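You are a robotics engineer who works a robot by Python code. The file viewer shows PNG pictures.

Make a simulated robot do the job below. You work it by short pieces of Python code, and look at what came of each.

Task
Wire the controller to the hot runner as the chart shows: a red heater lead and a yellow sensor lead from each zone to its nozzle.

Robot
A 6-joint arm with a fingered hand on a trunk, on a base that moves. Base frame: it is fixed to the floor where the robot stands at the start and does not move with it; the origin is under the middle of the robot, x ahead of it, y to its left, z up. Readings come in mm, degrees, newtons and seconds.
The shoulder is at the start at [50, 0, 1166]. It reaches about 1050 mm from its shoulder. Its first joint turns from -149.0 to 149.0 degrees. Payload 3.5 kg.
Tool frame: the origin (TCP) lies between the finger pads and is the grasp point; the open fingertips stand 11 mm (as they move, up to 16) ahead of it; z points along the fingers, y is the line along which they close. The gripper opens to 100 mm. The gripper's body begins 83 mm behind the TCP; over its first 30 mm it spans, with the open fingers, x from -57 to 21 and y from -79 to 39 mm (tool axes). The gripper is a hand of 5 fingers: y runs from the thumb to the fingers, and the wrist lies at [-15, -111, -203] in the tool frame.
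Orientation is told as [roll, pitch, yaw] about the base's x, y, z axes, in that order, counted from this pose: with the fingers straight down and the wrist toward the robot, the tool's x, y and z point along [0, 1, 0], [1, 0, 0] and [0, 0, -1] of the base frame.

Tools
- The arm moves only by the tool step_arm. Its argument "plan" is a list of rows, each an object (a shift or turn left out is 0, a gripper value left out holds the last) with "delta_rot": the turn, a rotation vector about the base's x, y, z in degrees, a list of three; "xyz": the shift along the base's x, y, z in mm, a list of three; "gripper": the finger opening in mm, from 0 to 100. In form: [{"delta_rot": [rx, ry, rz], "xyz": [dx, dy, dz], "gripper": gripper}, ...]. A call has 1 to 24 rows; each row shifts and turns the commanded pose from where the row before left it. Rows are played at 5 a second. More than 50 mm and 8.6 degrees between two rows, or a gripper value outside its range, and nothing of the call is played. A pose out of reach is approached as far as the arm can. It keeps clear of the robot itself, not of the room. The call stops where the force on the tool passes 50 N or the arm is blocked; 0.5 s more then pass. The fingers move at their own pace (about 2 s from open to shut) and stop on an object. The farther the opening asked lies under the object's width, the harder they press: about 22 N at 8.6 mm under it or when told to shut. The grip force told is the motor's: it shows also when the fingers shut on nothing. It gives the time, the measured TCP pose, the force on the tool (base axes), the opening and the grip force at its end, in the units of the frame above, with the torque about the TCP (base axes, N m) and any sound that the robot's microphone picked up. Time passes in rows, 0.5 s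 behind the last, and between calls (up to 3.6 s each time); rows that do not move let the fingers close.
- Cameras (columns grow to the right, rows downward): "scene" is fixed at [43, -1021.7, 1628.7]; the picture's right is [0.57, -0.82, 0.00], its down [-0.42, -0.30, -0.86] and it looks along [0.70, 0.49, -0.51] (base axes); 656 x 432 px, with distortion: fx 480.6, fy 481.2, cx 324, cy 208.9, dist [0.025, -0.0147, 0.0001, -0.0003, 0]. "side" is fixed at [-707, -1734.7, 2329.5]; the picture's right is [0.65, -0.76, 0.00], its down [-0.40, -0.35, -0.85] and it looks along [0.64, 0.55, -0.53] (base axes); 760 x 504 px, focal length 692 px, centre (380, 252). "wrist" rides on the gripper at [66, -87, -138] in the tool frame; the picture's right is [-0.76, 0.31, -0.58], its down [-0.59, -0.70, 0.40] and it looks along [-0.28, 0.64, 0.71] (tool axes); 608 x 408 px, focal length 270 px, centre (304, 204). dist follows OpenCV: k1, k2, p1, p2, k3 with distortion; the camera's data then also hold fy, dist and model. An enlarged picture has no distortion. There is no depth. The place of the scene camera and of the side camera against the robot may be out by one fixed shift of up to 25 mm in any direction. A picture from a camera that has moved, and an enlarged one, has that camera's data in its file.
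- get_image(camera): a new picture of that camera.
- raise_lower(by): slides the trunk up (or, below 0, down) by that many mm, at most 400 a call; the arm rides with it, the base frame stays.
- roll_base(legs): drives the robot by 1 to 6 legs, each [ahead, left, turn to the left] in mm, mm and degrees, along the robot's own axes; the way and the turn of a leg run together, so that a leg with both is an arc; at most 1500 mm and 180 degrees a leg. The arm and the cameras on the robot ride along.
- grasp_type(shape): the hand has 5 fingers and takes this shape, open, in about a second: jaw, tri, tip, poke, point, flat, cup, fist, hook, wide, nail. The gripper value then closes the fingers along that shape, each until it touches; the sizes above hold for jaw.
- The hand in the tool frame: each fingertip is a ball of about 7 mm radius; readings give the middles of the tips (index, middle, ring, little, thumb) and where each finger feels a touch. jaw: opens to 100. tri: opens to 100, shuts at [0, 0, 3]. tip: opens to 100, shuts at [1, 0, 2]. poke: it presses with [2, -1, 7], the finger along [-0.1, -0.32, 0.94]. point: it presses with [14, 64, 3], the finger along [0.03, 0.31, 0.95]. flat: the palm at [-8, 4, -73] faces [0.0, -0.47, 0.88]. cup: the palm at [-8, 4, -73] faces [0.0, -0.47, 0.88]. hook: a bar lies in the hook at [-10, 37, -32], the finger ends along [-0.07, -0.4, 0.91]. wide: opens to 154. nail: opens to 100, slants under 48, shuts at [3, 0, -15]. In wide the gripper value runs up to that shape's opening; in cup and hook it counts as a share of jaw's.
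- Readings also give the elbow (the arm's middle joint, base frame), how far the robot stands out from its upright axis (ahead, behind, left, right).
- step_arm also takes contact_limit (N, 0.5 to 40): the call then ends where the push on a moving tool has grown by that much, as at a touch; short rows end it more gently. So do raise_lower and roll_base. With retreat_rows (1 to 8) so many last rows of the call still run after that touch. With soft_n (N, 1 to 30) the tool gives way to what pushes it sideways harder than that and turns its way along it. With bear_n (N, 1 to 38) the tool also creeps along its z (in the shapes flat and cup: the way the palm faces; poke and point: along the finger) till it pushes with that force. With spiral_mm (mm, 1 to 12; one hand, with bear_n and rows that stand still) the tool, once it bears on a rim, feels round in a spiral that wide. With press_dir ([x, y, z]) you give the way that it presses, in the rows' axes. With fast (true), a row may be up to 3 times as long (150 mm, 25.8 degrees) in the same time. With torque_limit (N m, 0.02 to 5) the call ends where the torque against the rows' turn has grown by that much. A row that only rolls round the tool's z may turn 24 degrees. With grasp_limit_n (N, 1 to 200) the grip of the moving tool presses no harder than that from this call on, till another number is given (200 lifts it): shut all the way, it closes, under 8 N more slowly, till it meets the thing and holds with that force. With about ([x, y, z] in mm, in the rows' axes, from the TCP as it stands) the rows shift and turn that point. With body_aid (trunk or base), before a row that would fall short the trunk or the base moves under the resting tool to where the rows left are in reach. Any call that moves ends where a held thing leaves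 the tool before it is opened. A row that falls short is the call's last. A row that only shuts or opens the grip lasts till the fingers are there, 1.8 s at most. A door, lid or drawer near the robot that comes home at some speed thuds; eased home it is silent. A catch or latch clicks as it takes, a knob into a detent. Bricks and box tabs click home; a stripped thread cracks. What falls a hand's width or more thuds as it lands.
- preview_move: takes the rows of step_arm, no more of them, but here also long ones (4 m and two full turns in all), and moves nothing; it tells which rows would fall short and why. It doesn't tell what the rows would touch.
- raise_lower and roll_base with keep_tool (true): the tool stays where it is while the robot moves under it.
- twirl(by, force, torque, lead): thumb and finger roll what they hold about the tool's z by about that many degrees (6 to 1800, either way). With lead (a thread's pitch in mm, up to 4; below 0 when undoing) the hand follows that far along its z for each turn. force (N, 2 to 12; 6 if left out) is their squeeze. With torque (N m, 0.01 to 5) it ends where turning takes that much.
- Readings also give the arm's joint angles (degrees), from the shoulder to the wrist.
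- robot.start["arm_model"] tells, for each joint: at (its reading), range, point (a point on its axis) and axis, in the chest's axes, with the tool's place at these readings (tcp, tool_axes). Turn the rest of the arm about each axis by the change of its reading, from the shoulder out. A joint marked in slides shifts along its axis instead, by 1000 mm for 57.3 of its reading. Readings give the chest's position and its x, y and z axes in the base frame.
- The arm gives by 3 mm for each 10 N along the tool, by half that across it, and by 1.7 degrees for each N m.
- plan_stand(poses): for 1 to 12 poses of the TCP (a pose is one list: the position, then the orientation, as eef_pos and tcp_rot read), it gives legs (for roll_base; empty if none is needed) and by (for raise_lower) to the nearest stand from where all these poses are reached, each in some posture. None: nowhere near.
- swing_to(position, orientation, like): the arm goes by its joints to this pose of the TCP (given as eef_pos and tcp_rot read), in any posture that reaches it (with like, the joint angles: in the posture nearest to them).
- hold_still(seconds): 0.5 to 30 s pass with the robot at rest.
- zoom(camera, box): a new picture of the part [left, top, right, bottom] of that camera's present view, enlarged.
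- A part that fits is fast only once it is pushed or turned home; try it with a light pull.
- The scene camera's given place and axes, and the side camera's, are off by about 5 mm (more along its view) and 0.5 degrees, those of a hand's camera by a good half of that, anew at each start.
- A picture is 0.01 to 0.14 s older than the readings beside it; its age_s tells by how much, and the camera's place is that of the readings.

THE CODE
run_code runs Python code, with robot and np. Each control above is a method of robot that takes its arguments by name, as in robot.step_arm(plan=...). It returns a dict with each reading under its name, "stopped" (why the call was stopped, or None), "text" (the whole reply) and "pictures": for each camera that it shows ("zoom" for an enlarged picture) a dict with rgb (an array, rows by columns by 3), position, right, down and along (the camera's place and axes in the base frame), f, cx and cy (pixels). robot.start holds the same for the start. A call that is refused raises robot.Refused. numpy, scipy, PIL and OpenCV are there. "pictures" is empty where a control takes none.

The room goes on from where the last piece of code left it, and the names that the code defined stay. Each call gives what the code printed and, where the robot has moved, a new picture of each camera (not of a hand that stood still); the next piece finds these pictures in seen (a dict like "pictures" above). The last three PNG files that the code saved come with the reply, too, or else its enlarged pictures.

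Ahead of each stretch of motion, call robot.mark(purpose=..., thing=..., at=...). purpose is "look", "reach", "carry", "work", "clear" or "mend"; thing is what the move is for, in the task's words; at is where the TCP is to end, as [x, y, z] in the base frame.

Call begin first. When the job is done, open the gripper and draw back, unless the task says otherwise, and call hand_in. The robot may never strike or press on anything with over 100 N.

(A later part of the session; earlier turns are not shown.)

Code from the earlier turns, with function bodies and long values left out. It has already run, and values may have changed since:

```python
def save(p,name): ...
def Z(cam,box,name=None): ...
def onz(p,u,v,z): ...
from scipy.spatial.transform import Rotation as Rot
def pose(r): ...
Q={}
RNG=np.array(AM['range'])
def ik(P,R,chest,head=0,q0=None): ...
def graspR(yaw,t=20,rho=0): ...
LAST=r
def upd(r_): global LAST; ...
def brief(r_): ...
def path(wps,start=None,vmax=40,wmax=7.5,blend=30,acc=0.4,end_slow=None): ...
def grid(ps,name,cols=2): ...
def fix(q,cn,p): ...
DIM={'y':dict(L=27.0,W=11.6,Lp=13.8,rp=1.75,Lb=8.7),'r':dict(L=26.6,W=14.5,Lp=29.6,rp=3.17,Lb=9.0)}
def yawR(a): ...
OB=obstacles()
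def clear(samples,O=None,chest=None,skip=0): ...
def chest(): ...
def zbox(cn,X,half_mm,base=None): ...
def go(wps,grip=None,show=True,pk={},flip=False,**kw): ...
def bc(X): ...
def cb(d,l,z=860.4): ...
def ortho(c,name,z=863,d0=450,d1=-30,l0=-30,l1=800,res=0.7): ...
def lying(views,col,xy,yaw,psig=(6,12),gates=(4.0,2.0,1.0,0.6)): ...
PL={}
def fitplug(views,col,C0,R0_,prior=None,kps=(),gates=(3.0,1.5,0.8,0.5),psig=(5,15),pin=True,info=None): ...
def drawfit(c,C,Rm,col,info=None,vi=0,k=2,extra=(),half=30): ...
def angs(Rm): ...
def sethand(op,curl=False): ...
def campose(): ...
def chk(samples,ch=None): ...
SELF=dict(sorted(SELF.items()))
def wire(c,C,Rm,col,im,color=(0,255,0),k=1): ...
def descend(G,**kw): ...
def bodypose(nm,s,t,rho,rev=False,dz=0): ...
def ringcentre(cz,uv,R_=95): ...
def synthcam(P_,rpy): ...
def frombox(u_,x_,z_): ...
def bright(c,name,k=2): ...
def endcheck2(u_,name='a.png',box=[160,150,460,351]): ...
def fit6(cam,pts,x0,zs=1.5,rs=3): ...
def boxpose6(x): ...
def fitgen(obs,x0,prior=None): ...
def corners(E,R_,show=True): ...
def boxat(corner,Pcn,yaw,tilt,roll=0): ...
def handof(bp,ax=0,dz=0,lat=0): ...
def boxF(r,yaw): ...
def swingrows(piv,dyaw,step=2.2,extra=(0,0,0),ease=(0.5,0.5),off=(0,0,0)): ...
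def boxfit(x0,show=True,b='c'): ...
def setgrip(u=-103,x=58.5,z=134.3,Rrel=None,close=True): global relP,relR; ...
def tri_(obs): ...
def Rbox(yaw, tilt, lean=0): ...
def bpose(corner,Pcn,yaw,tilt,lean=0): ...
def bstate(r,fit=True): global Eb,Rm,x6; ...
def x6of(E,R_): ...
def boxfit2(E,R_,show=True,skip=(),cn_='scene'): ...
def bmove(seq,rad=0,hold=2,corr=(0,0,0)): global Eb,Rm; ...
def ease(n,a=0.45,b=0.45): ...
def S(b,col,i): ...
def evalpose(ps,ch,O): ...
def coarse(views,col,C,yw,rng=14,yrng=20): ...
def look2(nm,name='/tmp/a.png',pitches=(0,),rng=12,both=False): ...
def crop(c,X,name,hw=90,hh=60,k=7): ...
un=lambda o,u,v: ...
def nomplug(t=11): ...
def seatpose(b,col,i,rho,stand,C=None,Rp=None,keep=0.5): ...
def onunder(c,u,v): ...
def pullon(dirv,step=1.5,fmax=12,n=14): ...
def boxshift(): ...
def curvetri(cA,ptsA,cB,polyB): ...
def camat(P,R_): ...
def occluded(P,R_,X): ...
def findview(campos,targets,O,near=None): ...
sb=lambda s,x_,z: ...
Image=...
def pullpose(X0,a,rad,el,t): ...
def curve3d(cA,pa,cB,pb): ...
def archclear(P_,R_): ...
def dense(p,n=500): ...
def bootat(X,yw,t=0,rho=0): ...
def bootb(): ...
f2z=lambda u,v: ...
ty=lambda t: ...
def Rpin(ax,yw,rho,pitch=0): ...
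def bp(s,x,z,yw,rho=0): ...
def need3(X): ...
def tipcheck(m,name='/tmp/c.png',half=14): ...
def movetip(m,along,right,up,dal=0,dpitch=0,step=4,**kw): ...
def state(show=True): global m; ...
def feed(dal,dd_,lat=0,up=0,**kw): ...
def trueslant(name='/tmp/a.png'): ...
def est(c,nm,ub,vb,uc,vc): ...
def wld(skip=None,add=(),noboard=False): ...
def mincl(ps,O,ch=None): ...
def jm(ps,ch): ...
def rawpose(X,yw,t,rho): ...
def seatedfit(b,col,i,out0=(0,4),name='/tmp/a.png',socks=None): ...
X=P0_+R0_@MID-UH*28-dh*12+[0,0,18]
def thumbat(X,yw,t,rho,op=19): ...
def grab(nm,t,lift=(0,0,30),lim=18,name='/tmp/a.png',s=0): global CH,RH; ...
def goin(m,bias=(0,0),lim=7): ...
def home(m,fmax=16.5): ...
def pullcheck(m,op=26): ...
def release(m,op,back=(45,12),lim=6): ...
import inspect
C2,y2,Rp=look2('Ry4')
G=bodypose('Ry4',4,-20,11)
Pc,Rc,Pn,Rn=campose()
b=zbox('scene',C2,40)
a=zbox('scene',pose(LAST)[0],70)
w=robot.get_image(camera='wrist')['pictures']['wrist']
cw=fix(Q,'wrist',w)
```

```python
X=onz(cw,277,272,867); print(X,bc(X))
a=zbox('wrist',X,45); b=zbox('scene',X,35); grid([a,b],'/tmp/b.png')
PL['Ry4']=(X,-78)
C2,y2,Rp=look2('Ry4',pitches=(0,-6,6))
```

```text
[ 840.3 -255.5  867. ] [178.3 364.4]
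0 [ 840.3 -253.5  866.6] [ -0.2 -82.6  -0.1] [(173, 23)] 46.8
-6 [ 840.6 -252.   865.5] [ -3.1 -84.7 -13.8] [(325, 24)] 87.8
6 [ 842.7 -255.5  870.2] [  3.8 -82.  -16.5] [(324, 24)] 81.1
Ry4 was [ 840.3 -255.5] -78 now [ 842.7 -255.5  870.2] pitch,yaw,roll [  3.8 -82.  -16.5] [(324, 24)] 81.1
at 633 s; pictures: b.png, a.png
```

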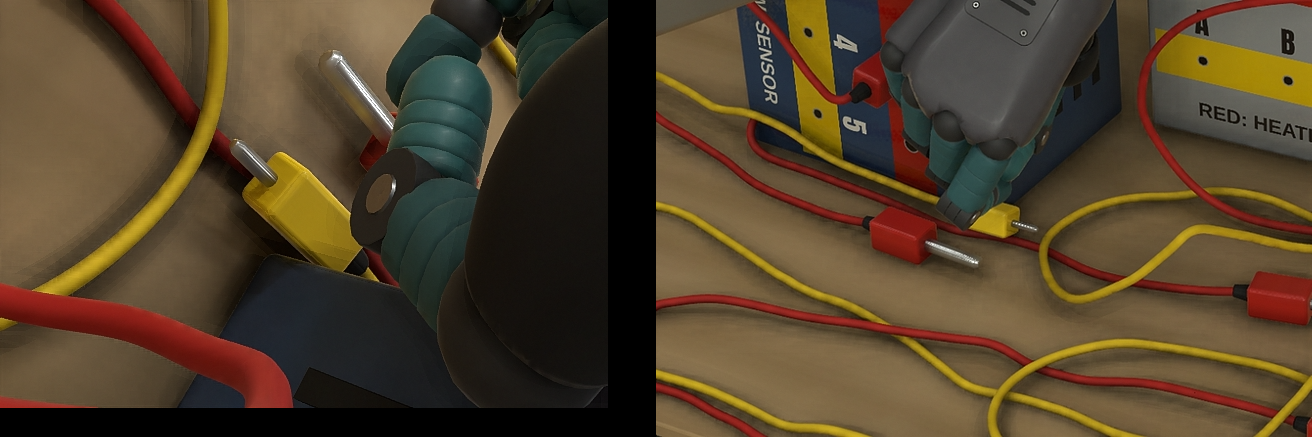

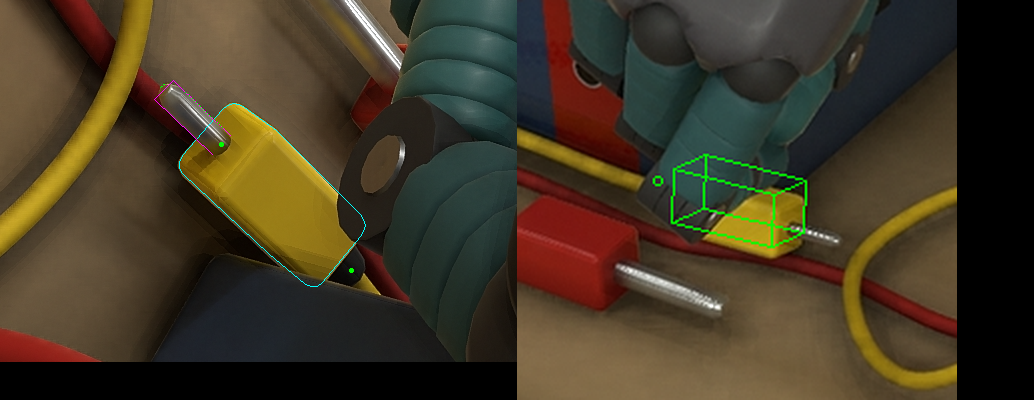

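```python
PL['Ry4']=(C2,y2)
cw=fix(Q,'wrist',zbox('wrist',C2,30)); cs=fix(Q,'scene',zbox('scene',C2,20))
inf={}; C3,R3,n=fitplug([cw,cs],'y',C2,Rp,psig=(4,8),info=inf,gates=(3,2,1.5,0.8,0.5)); print(C3,angs(R3),n,inf['cost']); print(R3.round(2))
inf={}; C4,R4,n=fitplug([cw],'y',C2,Rp,psig=(4,8),info=inf,gates=(3,2,1.5,0.8,0.5)); print(C4,angs(R4),n,inf['cost'])
a=zbox('wrist',X,45); ca=fix(Q,'wrist',a); cor=onz(ca,268,254,860.3); print('corner',cor,bc(cor)); print(OB['c'])
im=Image.fromarray(np.asarray(cs['rgb'])); wire(cs,C3,R3,'y',im); grid([drawfit(cw,C3,R3,'y',inf,k=1,half=38),np.array(im)],'/tmp/a.png')
print(RNG,SELF)
```

```text
[ 841.7 -253.8  868. ] [  0.8 -83.3 -16. ] [(317, 23), (38, 19)] 41.87483921220916
[[ 0.1  1.   0.3]
 [-1.   0.1  0.1]
 [ 0.  -0.3  1. ]]
[ 843.1 -256.1  870.9] [  4.  -81.9 -17.5] [(317, 24)] 26.425948951082326
corner [ 851.3 -250.3  860.3] [190.  360.9]
(array([ 893.9, -176.7,  979.1]), array([[-0. ,  1. ,  0.1],
       [ 0. ,  0.1, -1. ],
       [-1. , -0. , -0. ]]), array([119.1,  54.5,  72.3]))
[[-147.  147.]
 [  38.  138.]
 [   0.    0.]
 [   0.   19.]
 [-164.  164.]
 [-115.  115.]
 [-172.  172.]] {-170: 75, -150: 76.875, -135: 78.25, -120: 81.0, -110: 82.375, -100: 83.75, -90: 83.75, -80: 85.125, -70: 86.5, -60: 92.0, -50: 96.125, -40: 101.625, -30: 115, -15: 115, 0: 115, 30: 115, 60: 115, 90: 115, 100: 115, 110: 115, 120: 115, 130: 115, 140: 115, 150: 115, 160: 115, 168: 115}
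at 633 s; pictures: a.png
```

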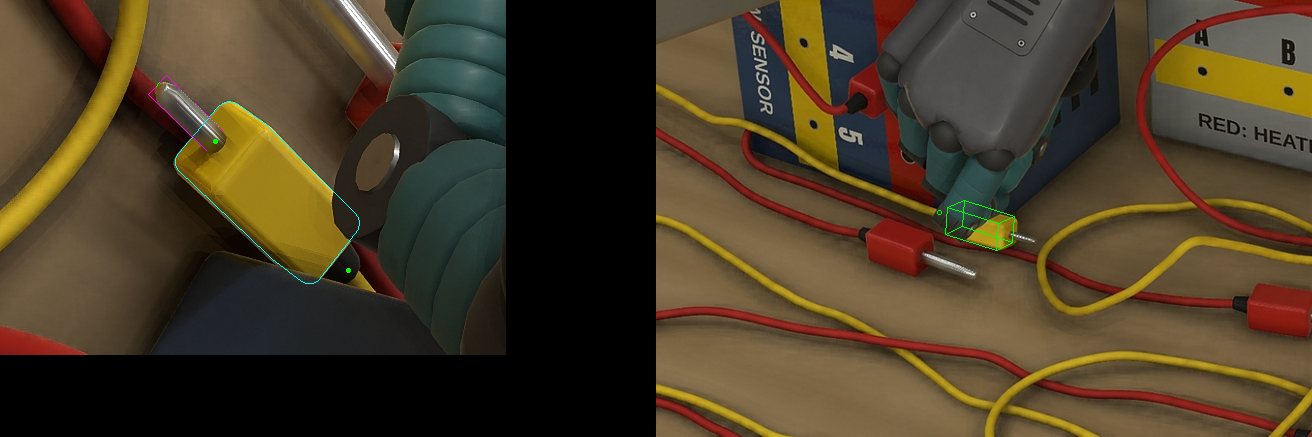

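```python
PL['Ry4']=(np.array([842.0,-254.5,868.5]),-83.0); sethand(19)
O=wld('Ry4'); O['c']=(OB['c'][0]+np.array([-2.0,1.0,0]),OB['c'][1],OB['c'][2])
c0=OB['c']; print([ (c0[0]+c0[1]@(c0[2]*np.array([1,a,b]))).round(1) for a in (-1,1) for b in (-1,1)])
C=PL['Ry4'][0]
for s in (7,9):
  for t in (-15,-20,-28):
    for yw in (-83,-89):
      for rho in (6,9):
        G=rawpose(C+yawR(-83)[:,0]*s,yw,t,rho); e=evalpose([G],chest()[0],wld('Ry4',noboard=True)); cl=clear([G],wld('Ry4'))
        print(s,t,yw,rho,e[0],e[4],{k:v[0] for k,v in cl.items() if v[0]<10})
```

```text
[array([ 832.6, -109.8,  860.2]), array([ 846.5, -253.7,  859.9]), array([941.1, -99.3, 860.1]), array([ 955. , -243.1,  859.9])]
7 -15 -83 6 3 [   9. -112.  169.] {'c': -22.1, 'h': 9.5, 'nozzles': 8.7, 'board': -0.6, 'Rr3p': -6.0, 'cr3': 1.0, 'cr3b': 4.8}
7 -15 -83 9 4 [   9. -109.  168.] {'c': -20.0, 'board': -1.4, 'Rr3': 9.3, 'Rr3p': -6.1, 'cr3': 2.0, 'cr3b': 5.3}
7 -15 -89 6 -2 [  12. -111.  174.] {'c': -20.4, 'board': -0.6, 'Rr3': 8.8, 'Rr3p': -6.0, 'cr3': -1.6, 'cr3b': 2.7}
7 -15 -89 9 -2 [  12. -108.  174.] {'c': -20.9, 'board': -1.4, 'Rr3': 7.5, 'Rr3p': -6.1, 'cr3': -1.7, 'cr3b': 2.7}
7 -20 -83 6 2 [  13. -113.  166.] {'c': -16.5, 'h': 6.6, 'nozzles': 9.2, 'board': -0.6, 'Rr3p': -6.0, 'cr3': 4.2, 'cr3b': 8.9}
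7 -20 -83 9 5 [  13. -110.  165.] {'c': -14.7, 'board': -1.4, 'Rr3p': -6.1, 'cr3': 5.2, 'cr3b': 9.5}
7 -20 -89 6 0 [  16. -111.  172.] {'c': -16.6, 'h': 9.1, 'board': -0.6, 'Rr3p': -6.0, 'cr3': 1.9, 'cr3b': 6.9}
7 -20 -89 9 1 [  15. -109.  171.] {'c': -16.2, 'board': -1.4, 'Rr3': 9.4, 'Rr3p': -6.1, 'cr3': 2.2, 'cr3b': 7.2}
7 -28 -83 6 1 [  18. -114.  162.] {'c': -14.1, 'h': -0.6, 'nozzles': 9.9, 'board': -0.6, 'Rr3p': -6.0, 'cr3': 9.4}
7 -28 -83 9 3 [  18. -112.  161.] {'c': -12.6, 'h': 8.0, 'board': -1.4, 'Rr3p': -6.0}
7 -28 -89 6 3 [  21. -112.  167.] {'c': -15.6, 'h': 3.6, 'board': -0.6, 'Rr3p': -6.1, 'cr3': 7.2}
7 -28 -89 9 5 [  21. -110.  166.] {'c': -13.2, 'board': -1.4, 'Rr3p': -6.2, 'cr3': 7.5}
9 -15 -83 6 3 [   9. -112.  169.] {'c': -20.1, 'h': 9.6, 'nozzles': 8.9, 'board': -0.6, 'Rr3p': -6.1, 'cr3': 2.9, 'cr3b': 6.8}
9 -15 -83 9 4 [   9. -109.  168.] {'c': -20.0, 'board': -1.4, 'Rr3': 9.3, 'Rr3p': -6.2, 'cr3': 3.8, 'cr3b': 7.2}
9 -15 -89 6 -2 [  12. -111.  174.] {'c': -18.4, 'board': -0.6, 'Rr3p': -6.1, 'cr3': 0.4, 'cr3b': 4.6}
9 -15 -89 9 -2 [  12. -108.  174.] {'c': -18.9, 'board': -1.4, 'Rr3': 8.9, 'Rr3p': -6.2, 'cr3': 0.3, 'cr3b': 4.5}
9 -20 -83 6 2 [  13. -113.  166.] {'c': -15.5, 'h': 6.7, 'nozzles': 9.3, 'board': -0.6, 'Rr3p': -6.0, 'cr3': 6.1}
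9 -20 -83 9 5 [  13. -110.  165.] {'c': -14.7, 'board': -1.4, 'Rr3p': -6.2, 'cr3': 7.0}
9 -20 -89 6 1 [  16. -111.  171.] {'c': -16.6, 'h': 9.1, 'board': -0.6, 'Rr3p': -6.1, 'cr3': 3.8, 'cr3b': 8.7}
9 -20 -89 9 1 [  15. -109.  171.] {'c': -14.2, 'board': -1.4, 'Rr3p': -6.2, 'cr3': 4.0, 'cr3b': 8.9}
9 -28 -83 6 1 [  18. -114.  162.] {'c': -14.2, 'h': -0.5, 'board': -0.6, 'Rr3p': -6.0}
9 -28 -83 9 3 [  18. -112.  161.] {'c': -11.6, 'h': 8.1, 'board': -1.4, 'Rr3p': -6.1}
9 -28 -89 6 2 [  21. -113.  167.] {'c': -13.6, 'h': 3.7, 'board': -0.6, 'Rr3p': -6.1, 'cr3': 9.0}
9 -28 -89 9 5 [  21. -110.  166.] {'c': -13.3, 'board': -1.4, 'Rr3p': -6.2, 'cr3': 9.3}
at 633 s; pictures: none, as the robot has not moved
```

```python
print(LAST['fingertips'],LAST['grip_width'],LAST['grasp_force'],DIM)
cs=fix(Q,'scene',zbox('scene',np.array([815,-235,868.]),25)); C_,y_,n=lying([cs],'r',[815,-232],-81); print('Rr3',C_,y_,n); PL['Rr3']=(C_,y_)
sethand(14)
for s in (21,24):
  for t in (-20,-26,-32):
    for yw in (-83,-76):
      for rho in (9,13):
        G=rawpose(C+yawR(-83)[:,0]*s+[0,0,1.5],yw,t,rho); e=evalpose([G],chest()[0],wld('Ry4',noboard=True)); cl=clear([G],wld('Ry4'))
        print(s,t,yw,rho,e[0],e[4],{k:(v[0],v[2]) for k,v in cl.items() if v[0]<10})
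```

```text
[[4.3, 7.3, -17.0], [-8.5, -16.0, -49.1], [-23.1, -18.9, -55.0], [-32.0, -16.9, -61.7], [4.0, -12.2, -12.6]] 2.6 17.7 {'y': {'L': 28, 'W': 13, 'Lp': 13.9, 'rp': 1.75, 'Lb': 8.7, 'RR': 2.2}, 'r': {'L': 27.87, 'W': 15.92, 'Lp': 29.5, 'rp': 3.17, 'Lb': 9.0, 'RR': 2.1}}
Rr3 [ 811.5 -230.7  868.1] -93.97168602880633 [(56, 28)]
21 -20 -83 9 5 [  12. -110.  164.] {'c': (-9.1, 9), 'board': (0.5, 3), 'Rr3p': (7.4, 3)}
21 -20 -83 13 8 [  12. -107.  163.] {'c': (-9.0, 9), 'board': (-0.5, 3), 'Rr3p': (6.6, 3)}
21 -20 -76 9 4 [   9. -111.  158.] {'c': (-9.4, 9), 'board': (0.5, 3)}
21 -20 -76 13 7 [   9. -108.  157.] {'c': (-6.2, 9), 'board': (-0.5, 3), 'Rr3p': (8.8, 6)}
21 -26 -83 9 3 [  16. -112.  161.] {'c': (-5.1, 9), 'board': (0.5, 3), 'Rr3p': (8.0, 3)}
21 -26 -83 13 7 [  16. -108.  159.] {'c': (-4.3, 9), 'board': (-0.5, 3), 'Rr3p': (7.3, 3)}
21 -26 -76 9 2 [  13. -113.  155.] {'c': (-5.2, 9), 'h': (8.1, 15), 'board': (0.5, 3)}
21 -26 -76 13 5 [  13. -110.  153.] {'c': (-4.4, 9), 'board': (-0.5, 3), 'Rr3p': (9.9, 6)}
21 -32 -83 9 2 [  20. -113.  158.] {'c': (-1.6, 9), 'h': (5.4, 15), 'board': (0.5, 3), 'Rr3p': (8.6, 3)}
21 -32 -83 13 5 [  20. -110.  156.] {'c': (0.6, 9), 'board': (-0.5, 3), 'Rr3p': (8.1, 3)}
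21 -32 -76 9 0 [  16. -115.  151.] {'c': (-0.5, 9), 'h': (0.2, 15), 'board': (0.5, 3)}
21 -32 -76 13 3 [  17. -112.  150.] {'c': (0.3, 9), 'board': (-0.5, 3)}
24 -20 -83 9 5 [  12. -110.  164.] {'c': (-6.1, 9), 'board': (0.5, 3), 'Rr3p': (9.7, 3)}
24 -20 -83 13 8 [  12. -107.  163.] {'c': (-6.0, 9), 'board': (-0.5, 3), 'Rr3p': (8.8, 6)}
24 -20 -76 9 4 [   9. -111.  158.] {'c': (-7.0, 9), 'board': (0.5, 3)}
24 -20 -76 13 7 [   9. -108.  157.] {'c': (-5.7, 9), 'board': (-0.5, 3), 'Rr3p': (9.6, 6)}
24 -26 -83 9 3 [  16. -112.  161.] {'c': (-3.3, 9), 'board': (0.5, 3)}
24 -26 -83 13 7 [  16. -108.  159.] {'c': (-1.3, 9), 'board': (-0.5, 3), 'Rr3p': (9.7, 6)}
24 -26 -76 9 2 [  13. -113.  154.] {'c': (-2.2, 9), 'h': (8.2, 15), 'board': (0.5, 3)}
24 -26 -76 13 5 [  13. -110.  153.] {'c': (-1.6, 9), 'board': (-0.5, 3)}
24 -32 -83 9 2 [  20. -113.  157.] {'c': (1.2, 9), 'h': (5.5, 15), 'board': (0.5, 3)}
24 -32 -83 13 5 [  20. -110.  156.] {'c': (2.8, 9), 'board': (-0.5, 3)}
24 -32 -76 9 0 [  16. -115.  151.] {'c': (1.9, 9), 'h': (0.3, 15), 'board': (0.5, 3)}
24 -32 -76 13 3 [  17. -112.  150.] {'c': (3.3, 9), 'board': (-0.5, 3)}
at 633 s; pictures: 1526_zoom.png
```

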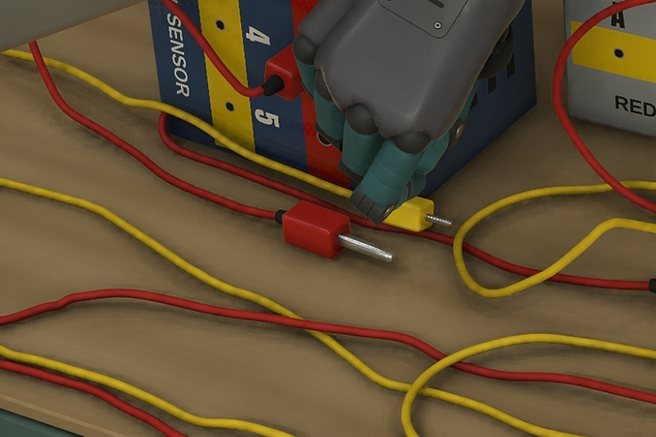

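```python
sethand(38)
n_=np.array([0.28,0.03,0.96]); TH=C+n_*13.5+yawR(-83)[:,0]*8; print(TH)
for t in (-20,-25):
  for rho in (8,11):
    G=thumbat(TH,-83,t,rho,op=38); e=evalpose([G],chest()[0],wld('Ry4',noboard=True)); cl=clear([G],wld('Ry4'))
    print(t,rho,G[0].round(1),e[0],e[4],{k:(v[0],v[2]) for k,v in cl.items() if v[0]<10})
```

```text
[ 846.8 -262.   881.5]
-20 8 [ 821.6 -257.4  864.7] 4 [  13. -111.  165.] {'c': (-5.8, 13), 'board': (6.7, 3), 'Rr3p': (4.1, 3)}
-20 11 [ 822.5 -257.3  863.5] 7 [  13. -108.  164.] {'c': (-2.5, 13), 'board': (4.0, 3), 'Rr3p': (3.4, 3)}
-25 8 [ 821.4 -256.3  865.4] 3 [  16. -112.  163.] {'c': (-0.5, 1), 'board': (6.7, 3), 'Rr3p': (4.1, 3)}
-25 11 [ 822.2 -256.2  864.2] 5 [  16. -110.  161.] {'c': (-0.5, 1), 'board': (4.0, 3), 'Rr3p': (3.4, 3)}
at 633 s; pictures: none, as the robot has not moved
```

```python
TH=C+n_*13.5+yawR(-83)[:,0]*10
G=thumbat(TH,-83,-26,11,op=38)
robot.mark(purpose='mend',thing='yellow sensor lead for nozzle B',at=[float(x) for x in G[0]])
Pc,Rc,Pn,Rn=campose(); off=Pc-Pn; print(off)
H=(G[0]-off+[0,0,11],G[1])
r=go([(H[0]+[0,-4,6],H[1]),H],grip=38,pk=dict(vmax=9,wmax=3,blend=5))
Pc,Rc,Pn,Rn=campose(); th=Pc+Rc@np.array(LAST['fingertips'][4]); print('thumb',th,'target',TH)
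a=zbox('wrist',C,40); b=zbox('scene',C,35); grid([a,b],'/tmp/a.png')
```

```text
[ 0.5 -1.2  0.6]
stopped: None | t: 634.1 | eef_pos: [822.5, -257.4, 875.3] | tcp_rot: [-26.0, 10.9, -173.1] | force: [0.9, -0.2, 0.4] | moment: [0.02, -0.03, -0.01] | grip_width: 37.3 | grasp_force: 0.0 | fingertips: [[1.7, 25.2, -13.6], [-8.2, -11.5, -31.4], [-24.1, -17.0, -40.8], [-33.3, -15.6, -48.7], [2.1, -26.1, -15.1]] | touch: [None, None, None, None, [-7.7, -48.2, -14.1]] | joint angles: [2.7, 79.7, 0.0, 15.2, 16.7, -110.8, 160.9] | joints allow a turn about the tool's z of: [10.0, -330.0]
thumb [ 847.  -265.   892.4] target [ 847.  -264.   881.5]
at 635 s; pictures: scene, wrist, side, a.png
```

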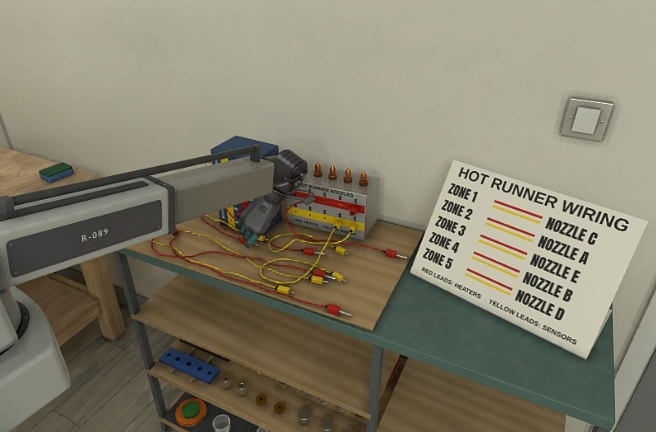

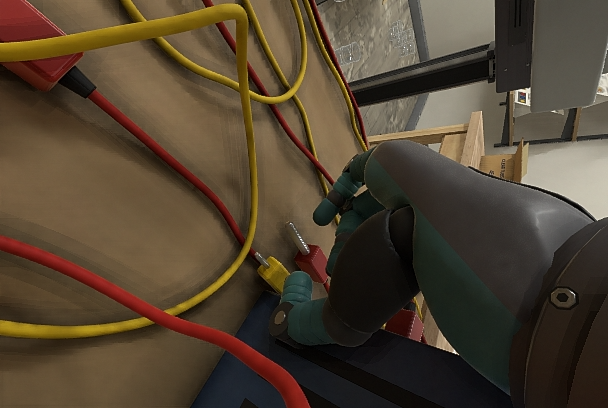

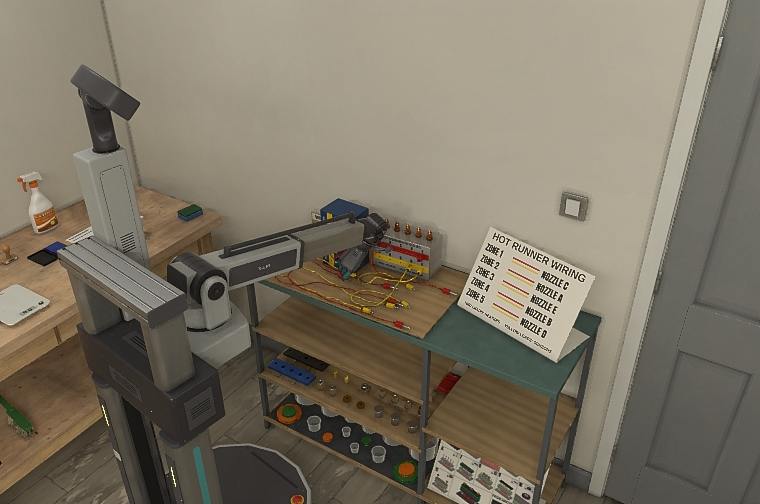

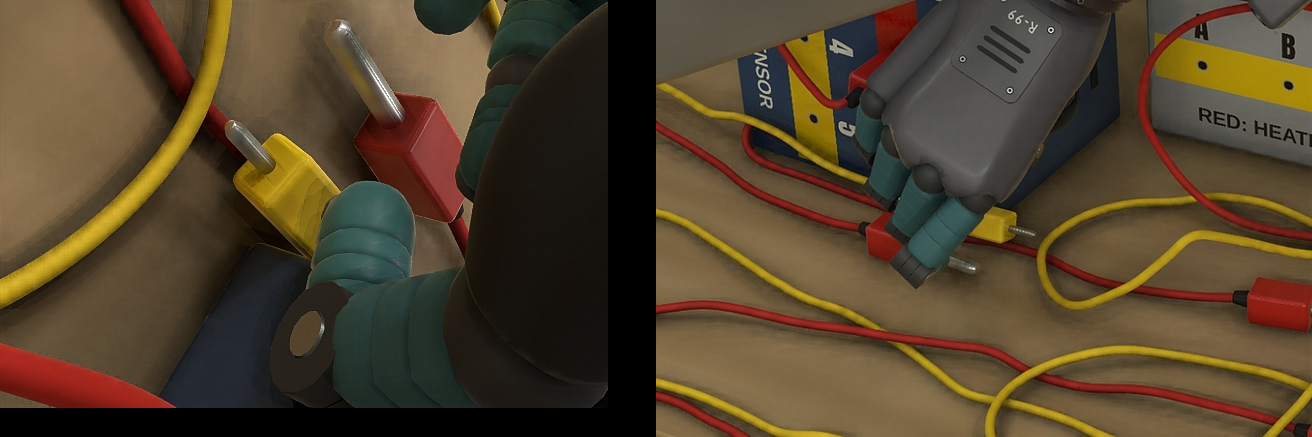

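```python
r=upd(robot.step_arm(plan=[{'xyz':[-0.5,-1.3,-4]},{'xyz':[-0.5,0,-4]},{'xyz':[0,0,-2.5]},{'xyz':[0,0,-2]}],contact_limit=2.5)); brief(r)
Pc,Rc,Pn,Rn=campose(); th=Pc+Rc@np.array(LAST['fingertips'][4]); print('thumb',th,'target',TH)
a=zbox('wrist',C,40); b=zbox('scene',C,35); grid([a,b],'/tmp/a.png')
```

```text
stopped: stopped in row 4: the force on the tool changed by as much as was asked; the commanded pose now lies on the row's line, as far along as the tool got | t: 635.9 | eef_pos: [821.4, -259.5, 867.7] | tcp_rot: [-25.9, 10.9, -172.9] | force: [0.3, 0.6, -0.7] | moment: [0.01, -0.02, 0.01] | grip_width: 37.6 | grasp_force: 0.0 | fingertips: [[1.7, 25.2, -13.6], [-8.2, -11.5, -31.4], [-24.1, -17.0, -40.8], [-33.3, -15.6, -48.7], [1.2, -27.6, -14.1]] | joint angles: [2.8, 79.2, 0.0, 15.2, 16.5, -110.3, 160.6] | joints allow a turn about the tool's z of: [10.0, -330.0] | stopped in row 4: the force on the tool changed by as much as was asked; the commanded pose now lies on the row's line, as far along as the tool got
thumb [ 848.1 -265.5  884. ] target [ 847.  -264.   881.5]
at 637 s; pictures: scene, wrist, side, a.png
```

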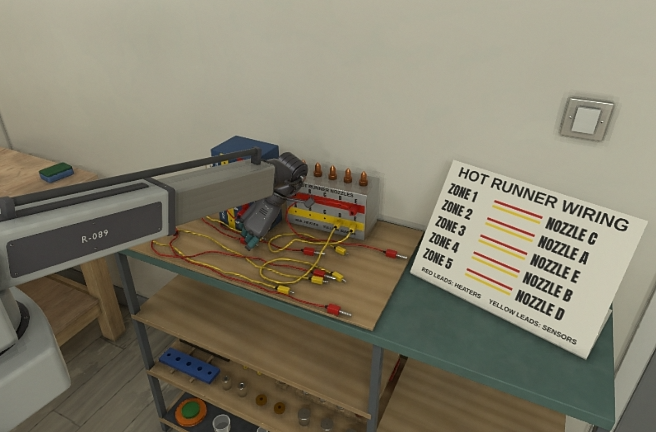

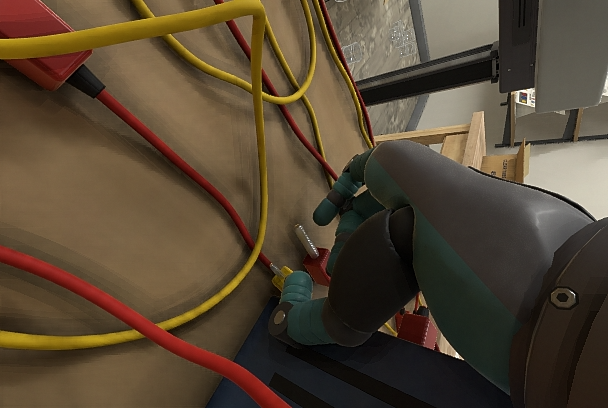

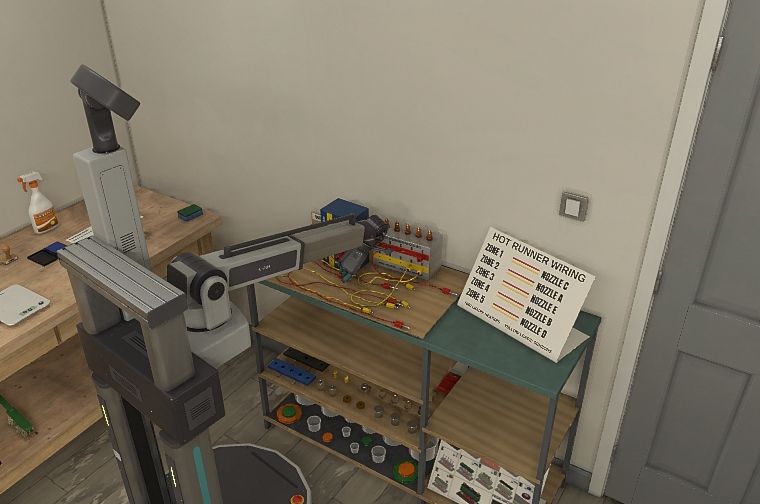

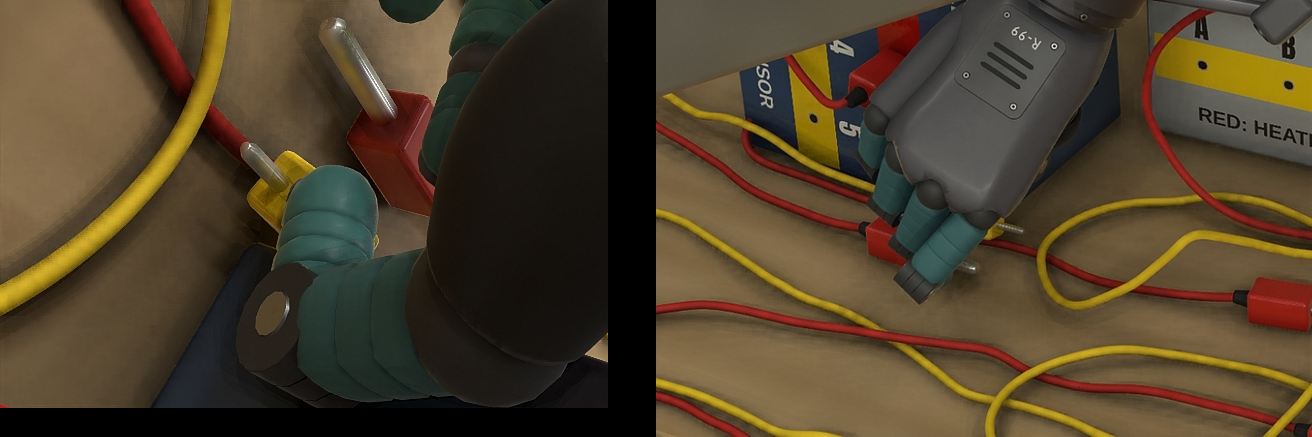

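```python
cw=fix(Q,'wrist',zbox('wrist',C,30)); cs=fix(Q,'scene',zbox('scene',C,20))
P0_,R0c=pose(LAST)
TIPP=np.array([14,64,3.])
Cp=np.array([841.5,-248,874.])
Rpt=graspR(103,8,0)
Hv=(Cp+[-14,-2,34]-Rpt@TIPP,Rpt)
W1=(P0_+[-8,-14,45],R0c); W2=(cb(105,455,985),graspR(-35,-5,12)); W3=(cb(85,440,975),graspR(45,5,5)); W4=(Hv[0]+[-15,-15,35],graspR(98,8,0))
sethand(38)
sm=path([W1,W2,W3,W4,Hv],vmax=40,wmax=8.4); print(len(sm),chk(sm),clear(sm[1:],wld('Ry4')))
print(Hv[0],ik(*Hv,chest()[0],0).round(1))
```

```text
26 [(20, 3, np.float64(-0.1)), (21, 3, np.float64(-0.1)), (22, 3, np.float64(-0.0))] {'c': (16.2, 0, 1), 'cr3': (39.9, 0, 9), 'cr3b': (39.5, 0, 10)}
[ 768.4 -278.3  909. ] [  6.2  78.    0.    1.8  24.5 -46.8 -28.5]
at 638 s; pictures: 1543_zoom.png, 1545_zoom.png
```

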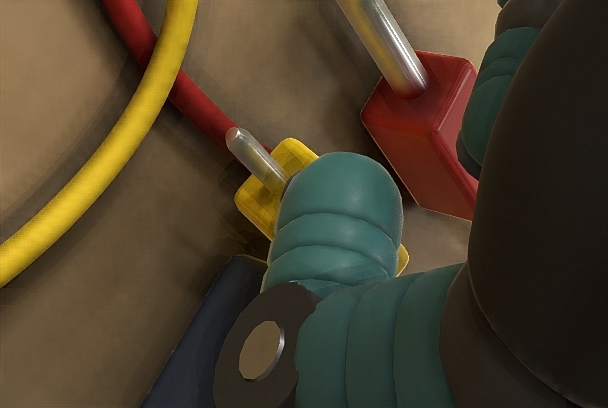

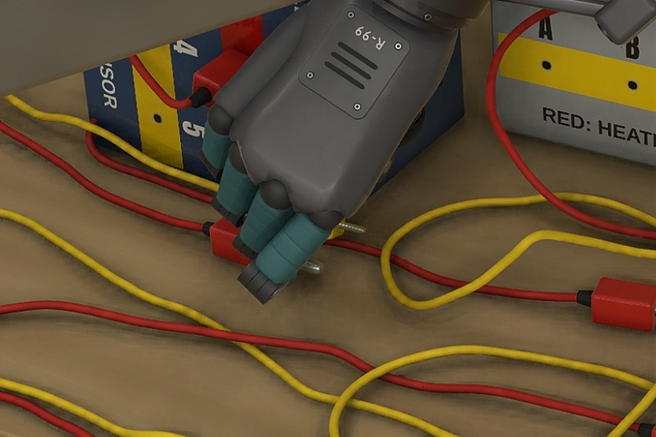

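```python
W3=(cb(112,445,975),graspR(45,5,3)); W4=(Hv[0]+[2,-12,28],graspR(103,8,0))
sm=path([W1,W2,W3,W4],vmax=40,wmax=8.4); print(len(sm),chk(sm),clear(sm[1:],wld('Ry4')))
robot.mark(purpose='mend',thing='yellow sensor lead for nozzle B',at=[float(x) for x in W4[0]])
r=go([W1,W2,W3,W4],pk=dict(vmax=40,wmax=8.4))
r=upd(robot.grasp_type(shape='point')); brief(r)
c_=fix(Q,'scene',Z('scene',[190,170,430,330])); ortho(c_,'/tmp/a.png',l0=200,l1=800,res=0.5)
```

```text
25 [] {'c': (16.6, 0, 1)}
stopped: None | t: 644.1 | eef_pos: [771.0, -291.4, 936.2] | tcp_rot: [7.5, 0.1, 12.9] | force: [-0.4, 0.8, 0.5] | moment: [0.0, -0.01, -0.01] | grip_width: 37.6 | grasp_force: 0.2 | fingertips: [[1.7, 25.2, -13.6], [-8.2, -11.5, -31.4], [-24.1, -17.0, -40.8], [-33.3, -15.6, -48.7], [1.2, -27.6, -14.1]] | joint angles: [7.7, 81.1, 0.0, 1.8, 23.9, -50.2, -28.4] | joints allow a turn about the tool's z of: [150.0, -120.0]
stopped: None | t: 645.7 | eef_pos: [770.8, -291.5, 936.3] | tcp_rot: [7.7, 0.0, 13.0] | force: [0.0, 0.4, -0.1] | moment: [0.03, -0.01, 0.03] | grip_width: 0.0 | grasp_force: 0.1 | fingertips: [[14.4, 67.6, -5.9], [-8.6, -17.7, -42.1], [-24.2, -21.1, -44.4], [-35.5, -16.9, -44.7], [19.2, 32.5, -25.3]] | joint angles: [7.7, 81.1, 0.0, 1.8, 23.9, -50.2, -28.4]
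at 646 s; pictures: scene, wrist, side, a.png
```

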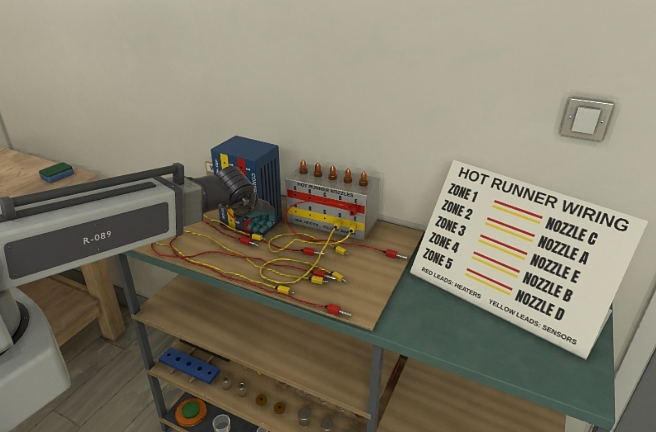

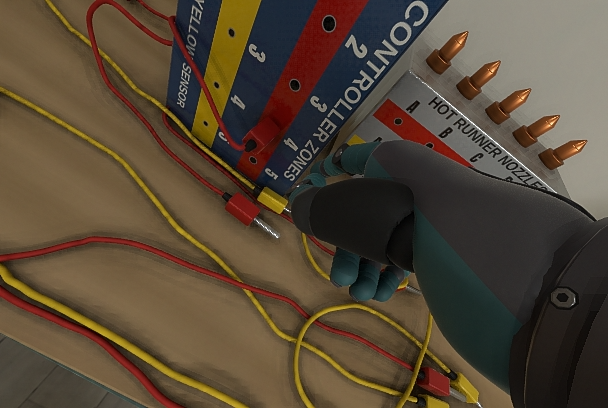

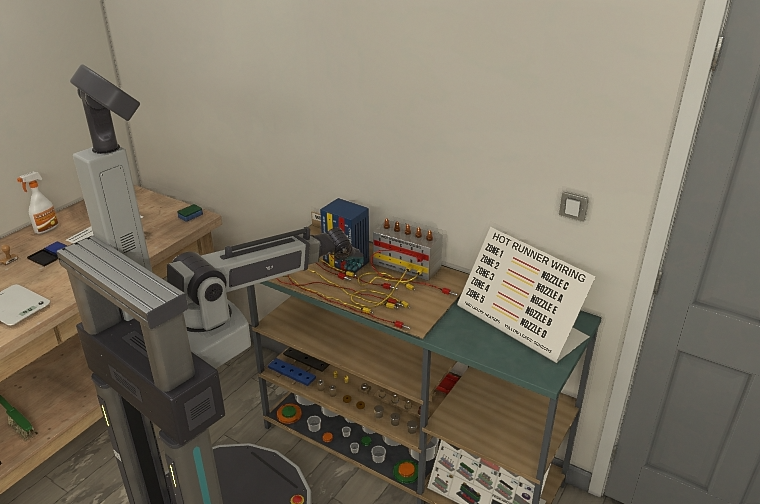

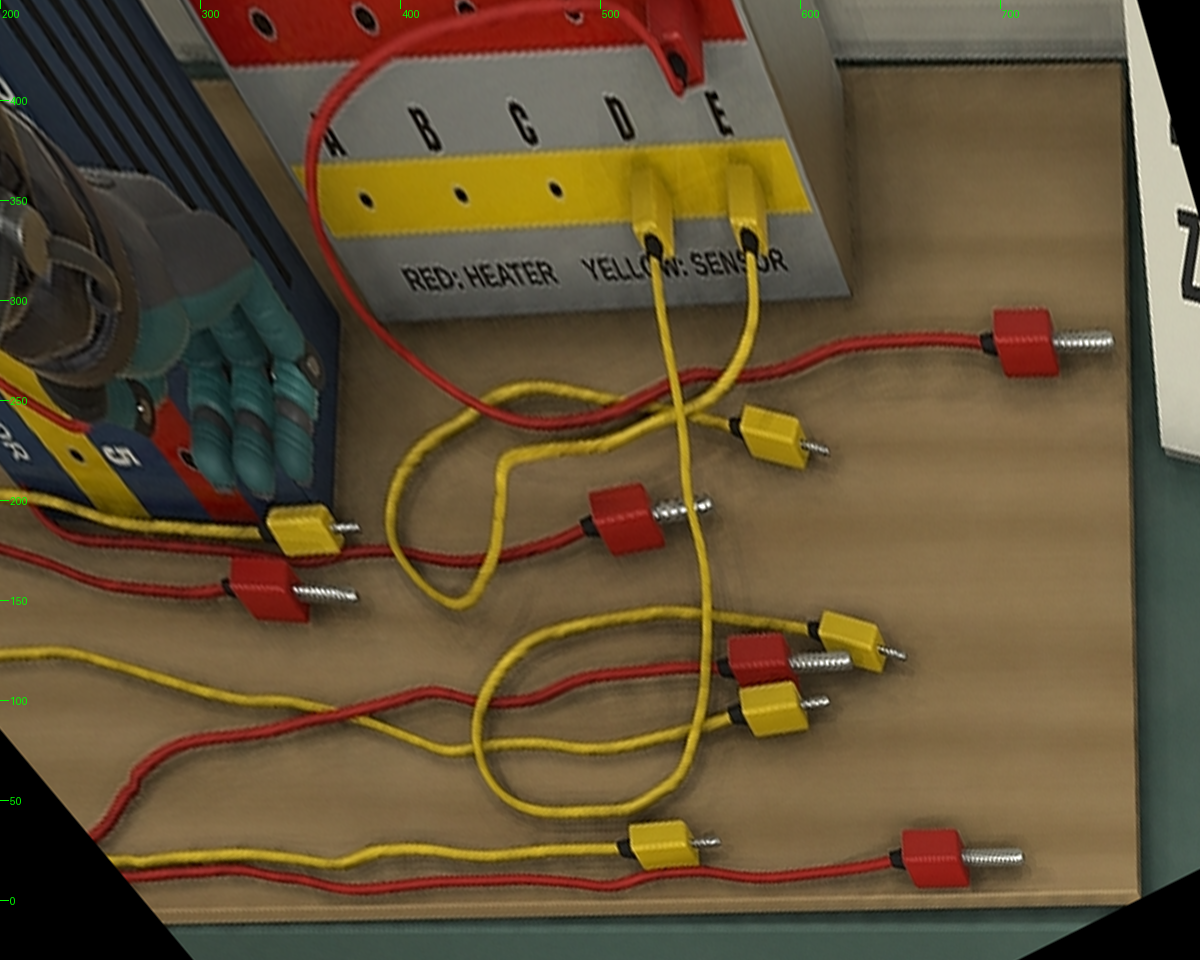

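```python
Cg=cb(181,352,868)
cw=fix(Q,'wrist',zbox('wrist',Cg,30)); cs=fix(Q,'scene',zbox('scene',Cg,20))
C1,y1=coarse([cw,cs],'y',Cg,-83,10); print(C1,y1)
inf={}; C3,R3,n=fitplug([cw,cs],'y',C1,yawR(y1)@Rot.from_euler('x',-14,degrees=True).as_matrix(),psig=(4,8),info=inf,gates=(3,2,1.5,0.8,0.5)); print(C3,bc(C3),angs(R3),n,inf['cost']); print(R3.round(2))
im=Image.fromarray(np.asarray(cs['rgb'])); wire(cs,C3,R3,'y',im); grid([drawfit(cw,C3,R3,'y',inf,k=1,half=38),np.array(im)],'/tmp/a.png')
Pc,Rc,Pn,Rn=campose(); print(Pc-Pn, Pc+Rc@np.array(LAST['fingertips'][0]))
```

```text
[ 841.8 -247.2  868. ] -76.5
[ 842.5 -248.   867.9] [181.7 357.2] [ -1.  -77.4 -11.4] [(427, 12), (13, 17)] 40.549427790751636
[[ 0.2  1.   0.2]
 [-1.   0.2  0. ]
 [-0.  -0.2  1. ]]
[0.6 1.6 1. ] [ 834.2 -261.5  945. ]
at 646 s; pictures: a.png
```

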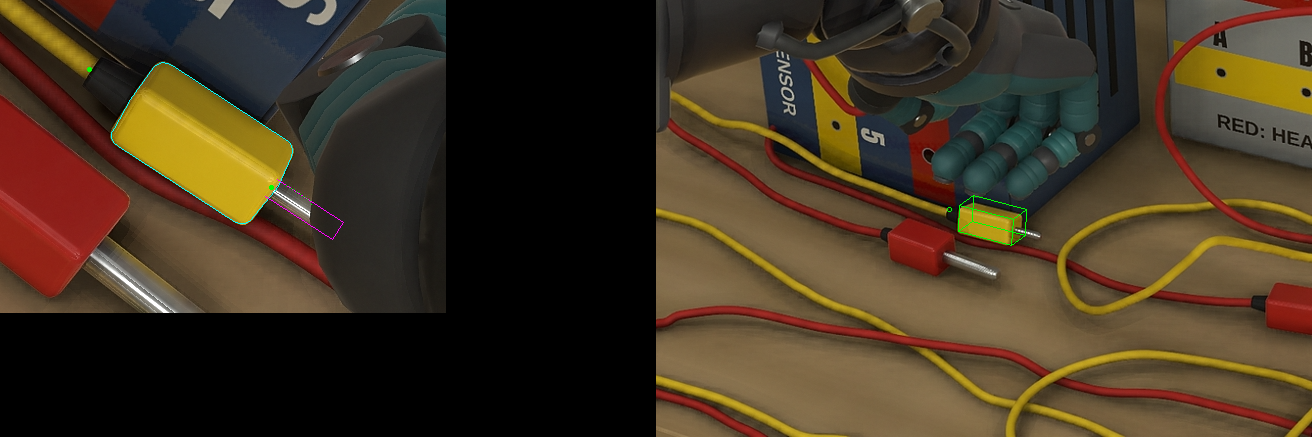

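```python
TIPB=np.array(LAST['fingertips'][0]); off=Pc-Pn
TT=C3+R3[:,0]*4+[0,0,13.8]
for rho in (-4,-7,-10):
    R_=graspR(103,8,rho); G=(TT-R_@TIPB-off,R_); print(rho,G[0].round(1),ik(*G,chest()[0],0).round(1))
R_=graspR(103,8,-6); G=(TT-R_@TIPB-off,R_)
robot.mark(purpose='mend',thing='yellow sensor lead for nozzle B',at=[float(x) for x in G[0]])
r=go([(G[0]+[-2,0,9],R_)],pk=dict(vmax=18,wmax=3))
Pc,Rc,Pn,Rn=campose(); tp=Pc+Rc@np.array(LAST['fingertips'][0]); print('tip',tp,'target',TT)
a=zbox('wrist',C3,40); b=zbox('scene',C3,35); grid([a,b],'/tmp/a.png')
```

```text
-4 [ 780.7 -281.6  868.1] [  6.9  72.7   0.    2.5  31.2 -39.2 -36.1]
-7 [ 781.4 -281.4  864.6] [  7.3  71.4   0.    2.2  35.7 -36.1 -40.7]
-10 [ 782.3 -281.2  861.2] [  7.7  69.9   0.    2.   41.2 -33.2 -46.3]
stopped: None | t: 647.3 | eef_pos: [776.4, -281.0, 872.8] | tcp_rot: [8.1, -5.8, 13.1] | force: [0.2, -0.2, -0.2] | moment: [-0.01, 0.0, 0.0] | grip_width: 0.0 | grasp_force: 0.1 | fingertips: [[13.8, 62.0, -4.3], [-9.5, -18.8, -44.7], [-23.3, -21.6, -51.7], [-34.9, -19.6, -55.1], [18.6, 30.4, -25.6]] | joint angles: [7.4, 72.7, 0.0, 2.1, 33.6, -38.3, -38.4] | joints allow a turn about the tool's z of: [180.0, -150.0]
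tip [ 834.2 -254.1  886.9] target [ 843.4 -251.9  881.6]
at 647 s; pictures: scene, wrist, side, a.png
```

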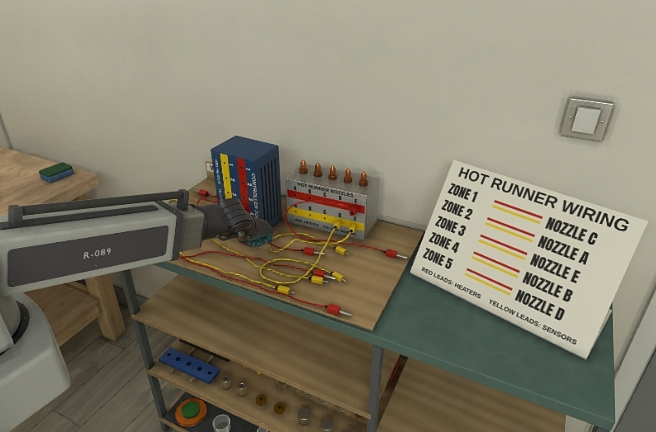

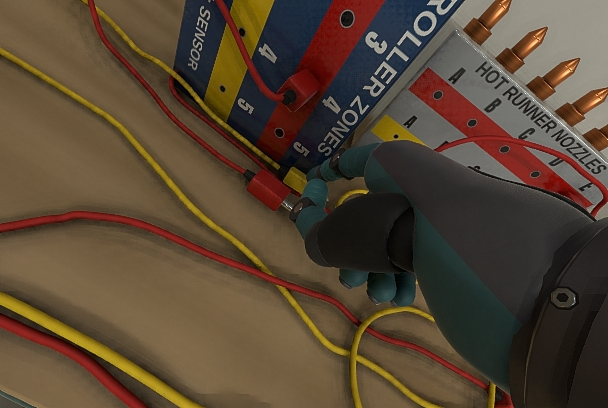

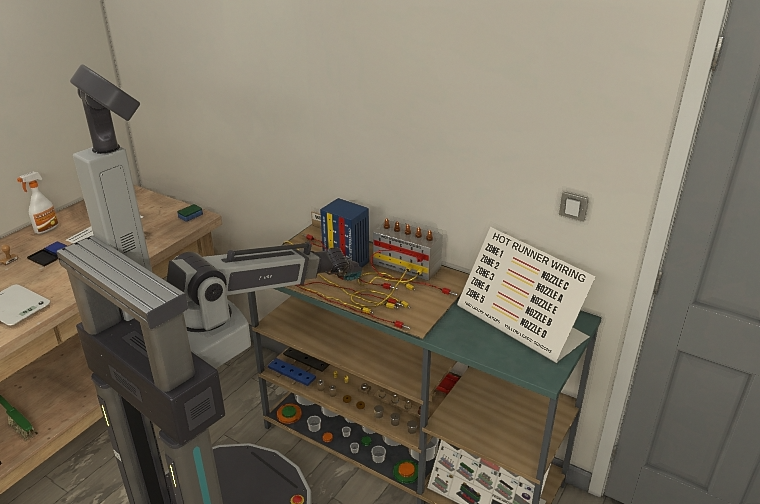

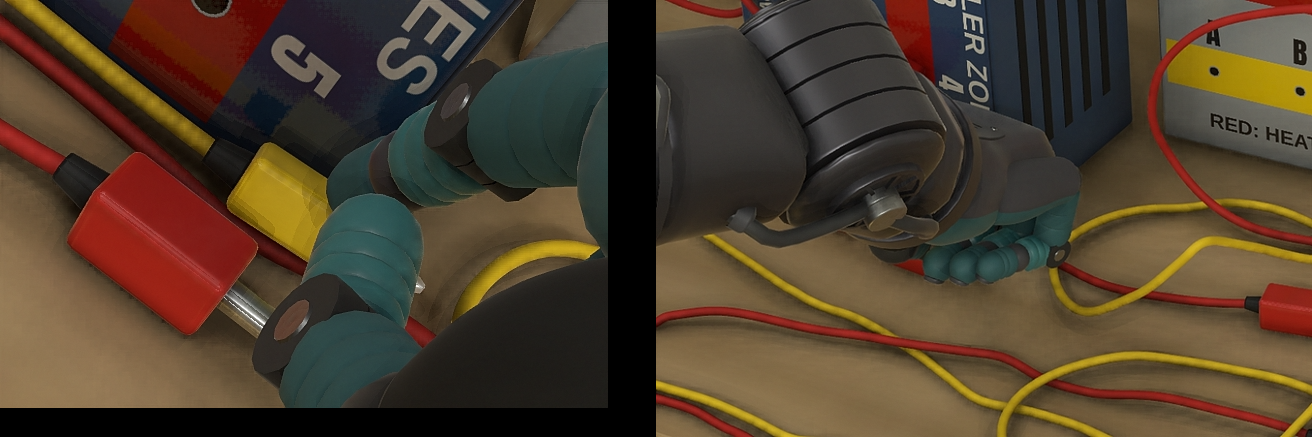

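```python
r=upd(robot.step_arm(plan=[{'xyz':[7.5,3.2,-0.5]},{'xyz':[0.5,0,-3]},{'xyz':[0,0,-2.5]},{'xyz':[0,0,-2]}],contact_limit=2.5)); brief(r)
Pc,Rc,Pn,Rn=campose(); tp=Pc+Rc@np.array(LAST['fingertips'][0]); print('tip',tp,'target',TT)
a=zbox('wrist',C3,40); save(a,'/tmp/a.png')
```

```text
stopped: stopped in row 4: the force on the tool changed by as much as was asked; the commanded pose now lies on the row's line, as far along as the tool got | t: 648.9 | eef_pos: [784.1, -278.0, 870.7] | tcp_rot: [8.1, -5.8, 13.2] | force: [-0.5, 0.5, 0.0] | moment: [0.04, -0.04, 0.06] | grip_width: 93.0 | grasp_force: 0.1 | fingertips: [[13.8, 62.0, -4.3], [-9.5, -18.8, -44.7], [-23.3, -21.6, -51.7], [-34.9, -19.6, -55.1], [18.6, 30.4, -25.6]] | touch: [[10.5, 66.2, 1.2], None, None, None, None] | joint angles: [7.0, 72.4, 0.0, 2.5, 33.6, -37.8, -38.2] | joints allow a turn about the tool's z of: [180.0, -150.0] | stopped in row 4: the force on the tool changed by as much as was asked; the commanded pose now lies on the row's line, as far along as the tool got
tip [ 840.4 -251.4  883.1] target [ 843.4 -251.9  881.6]
at 650 s; pictures: scene, wrist, side, a.png
```

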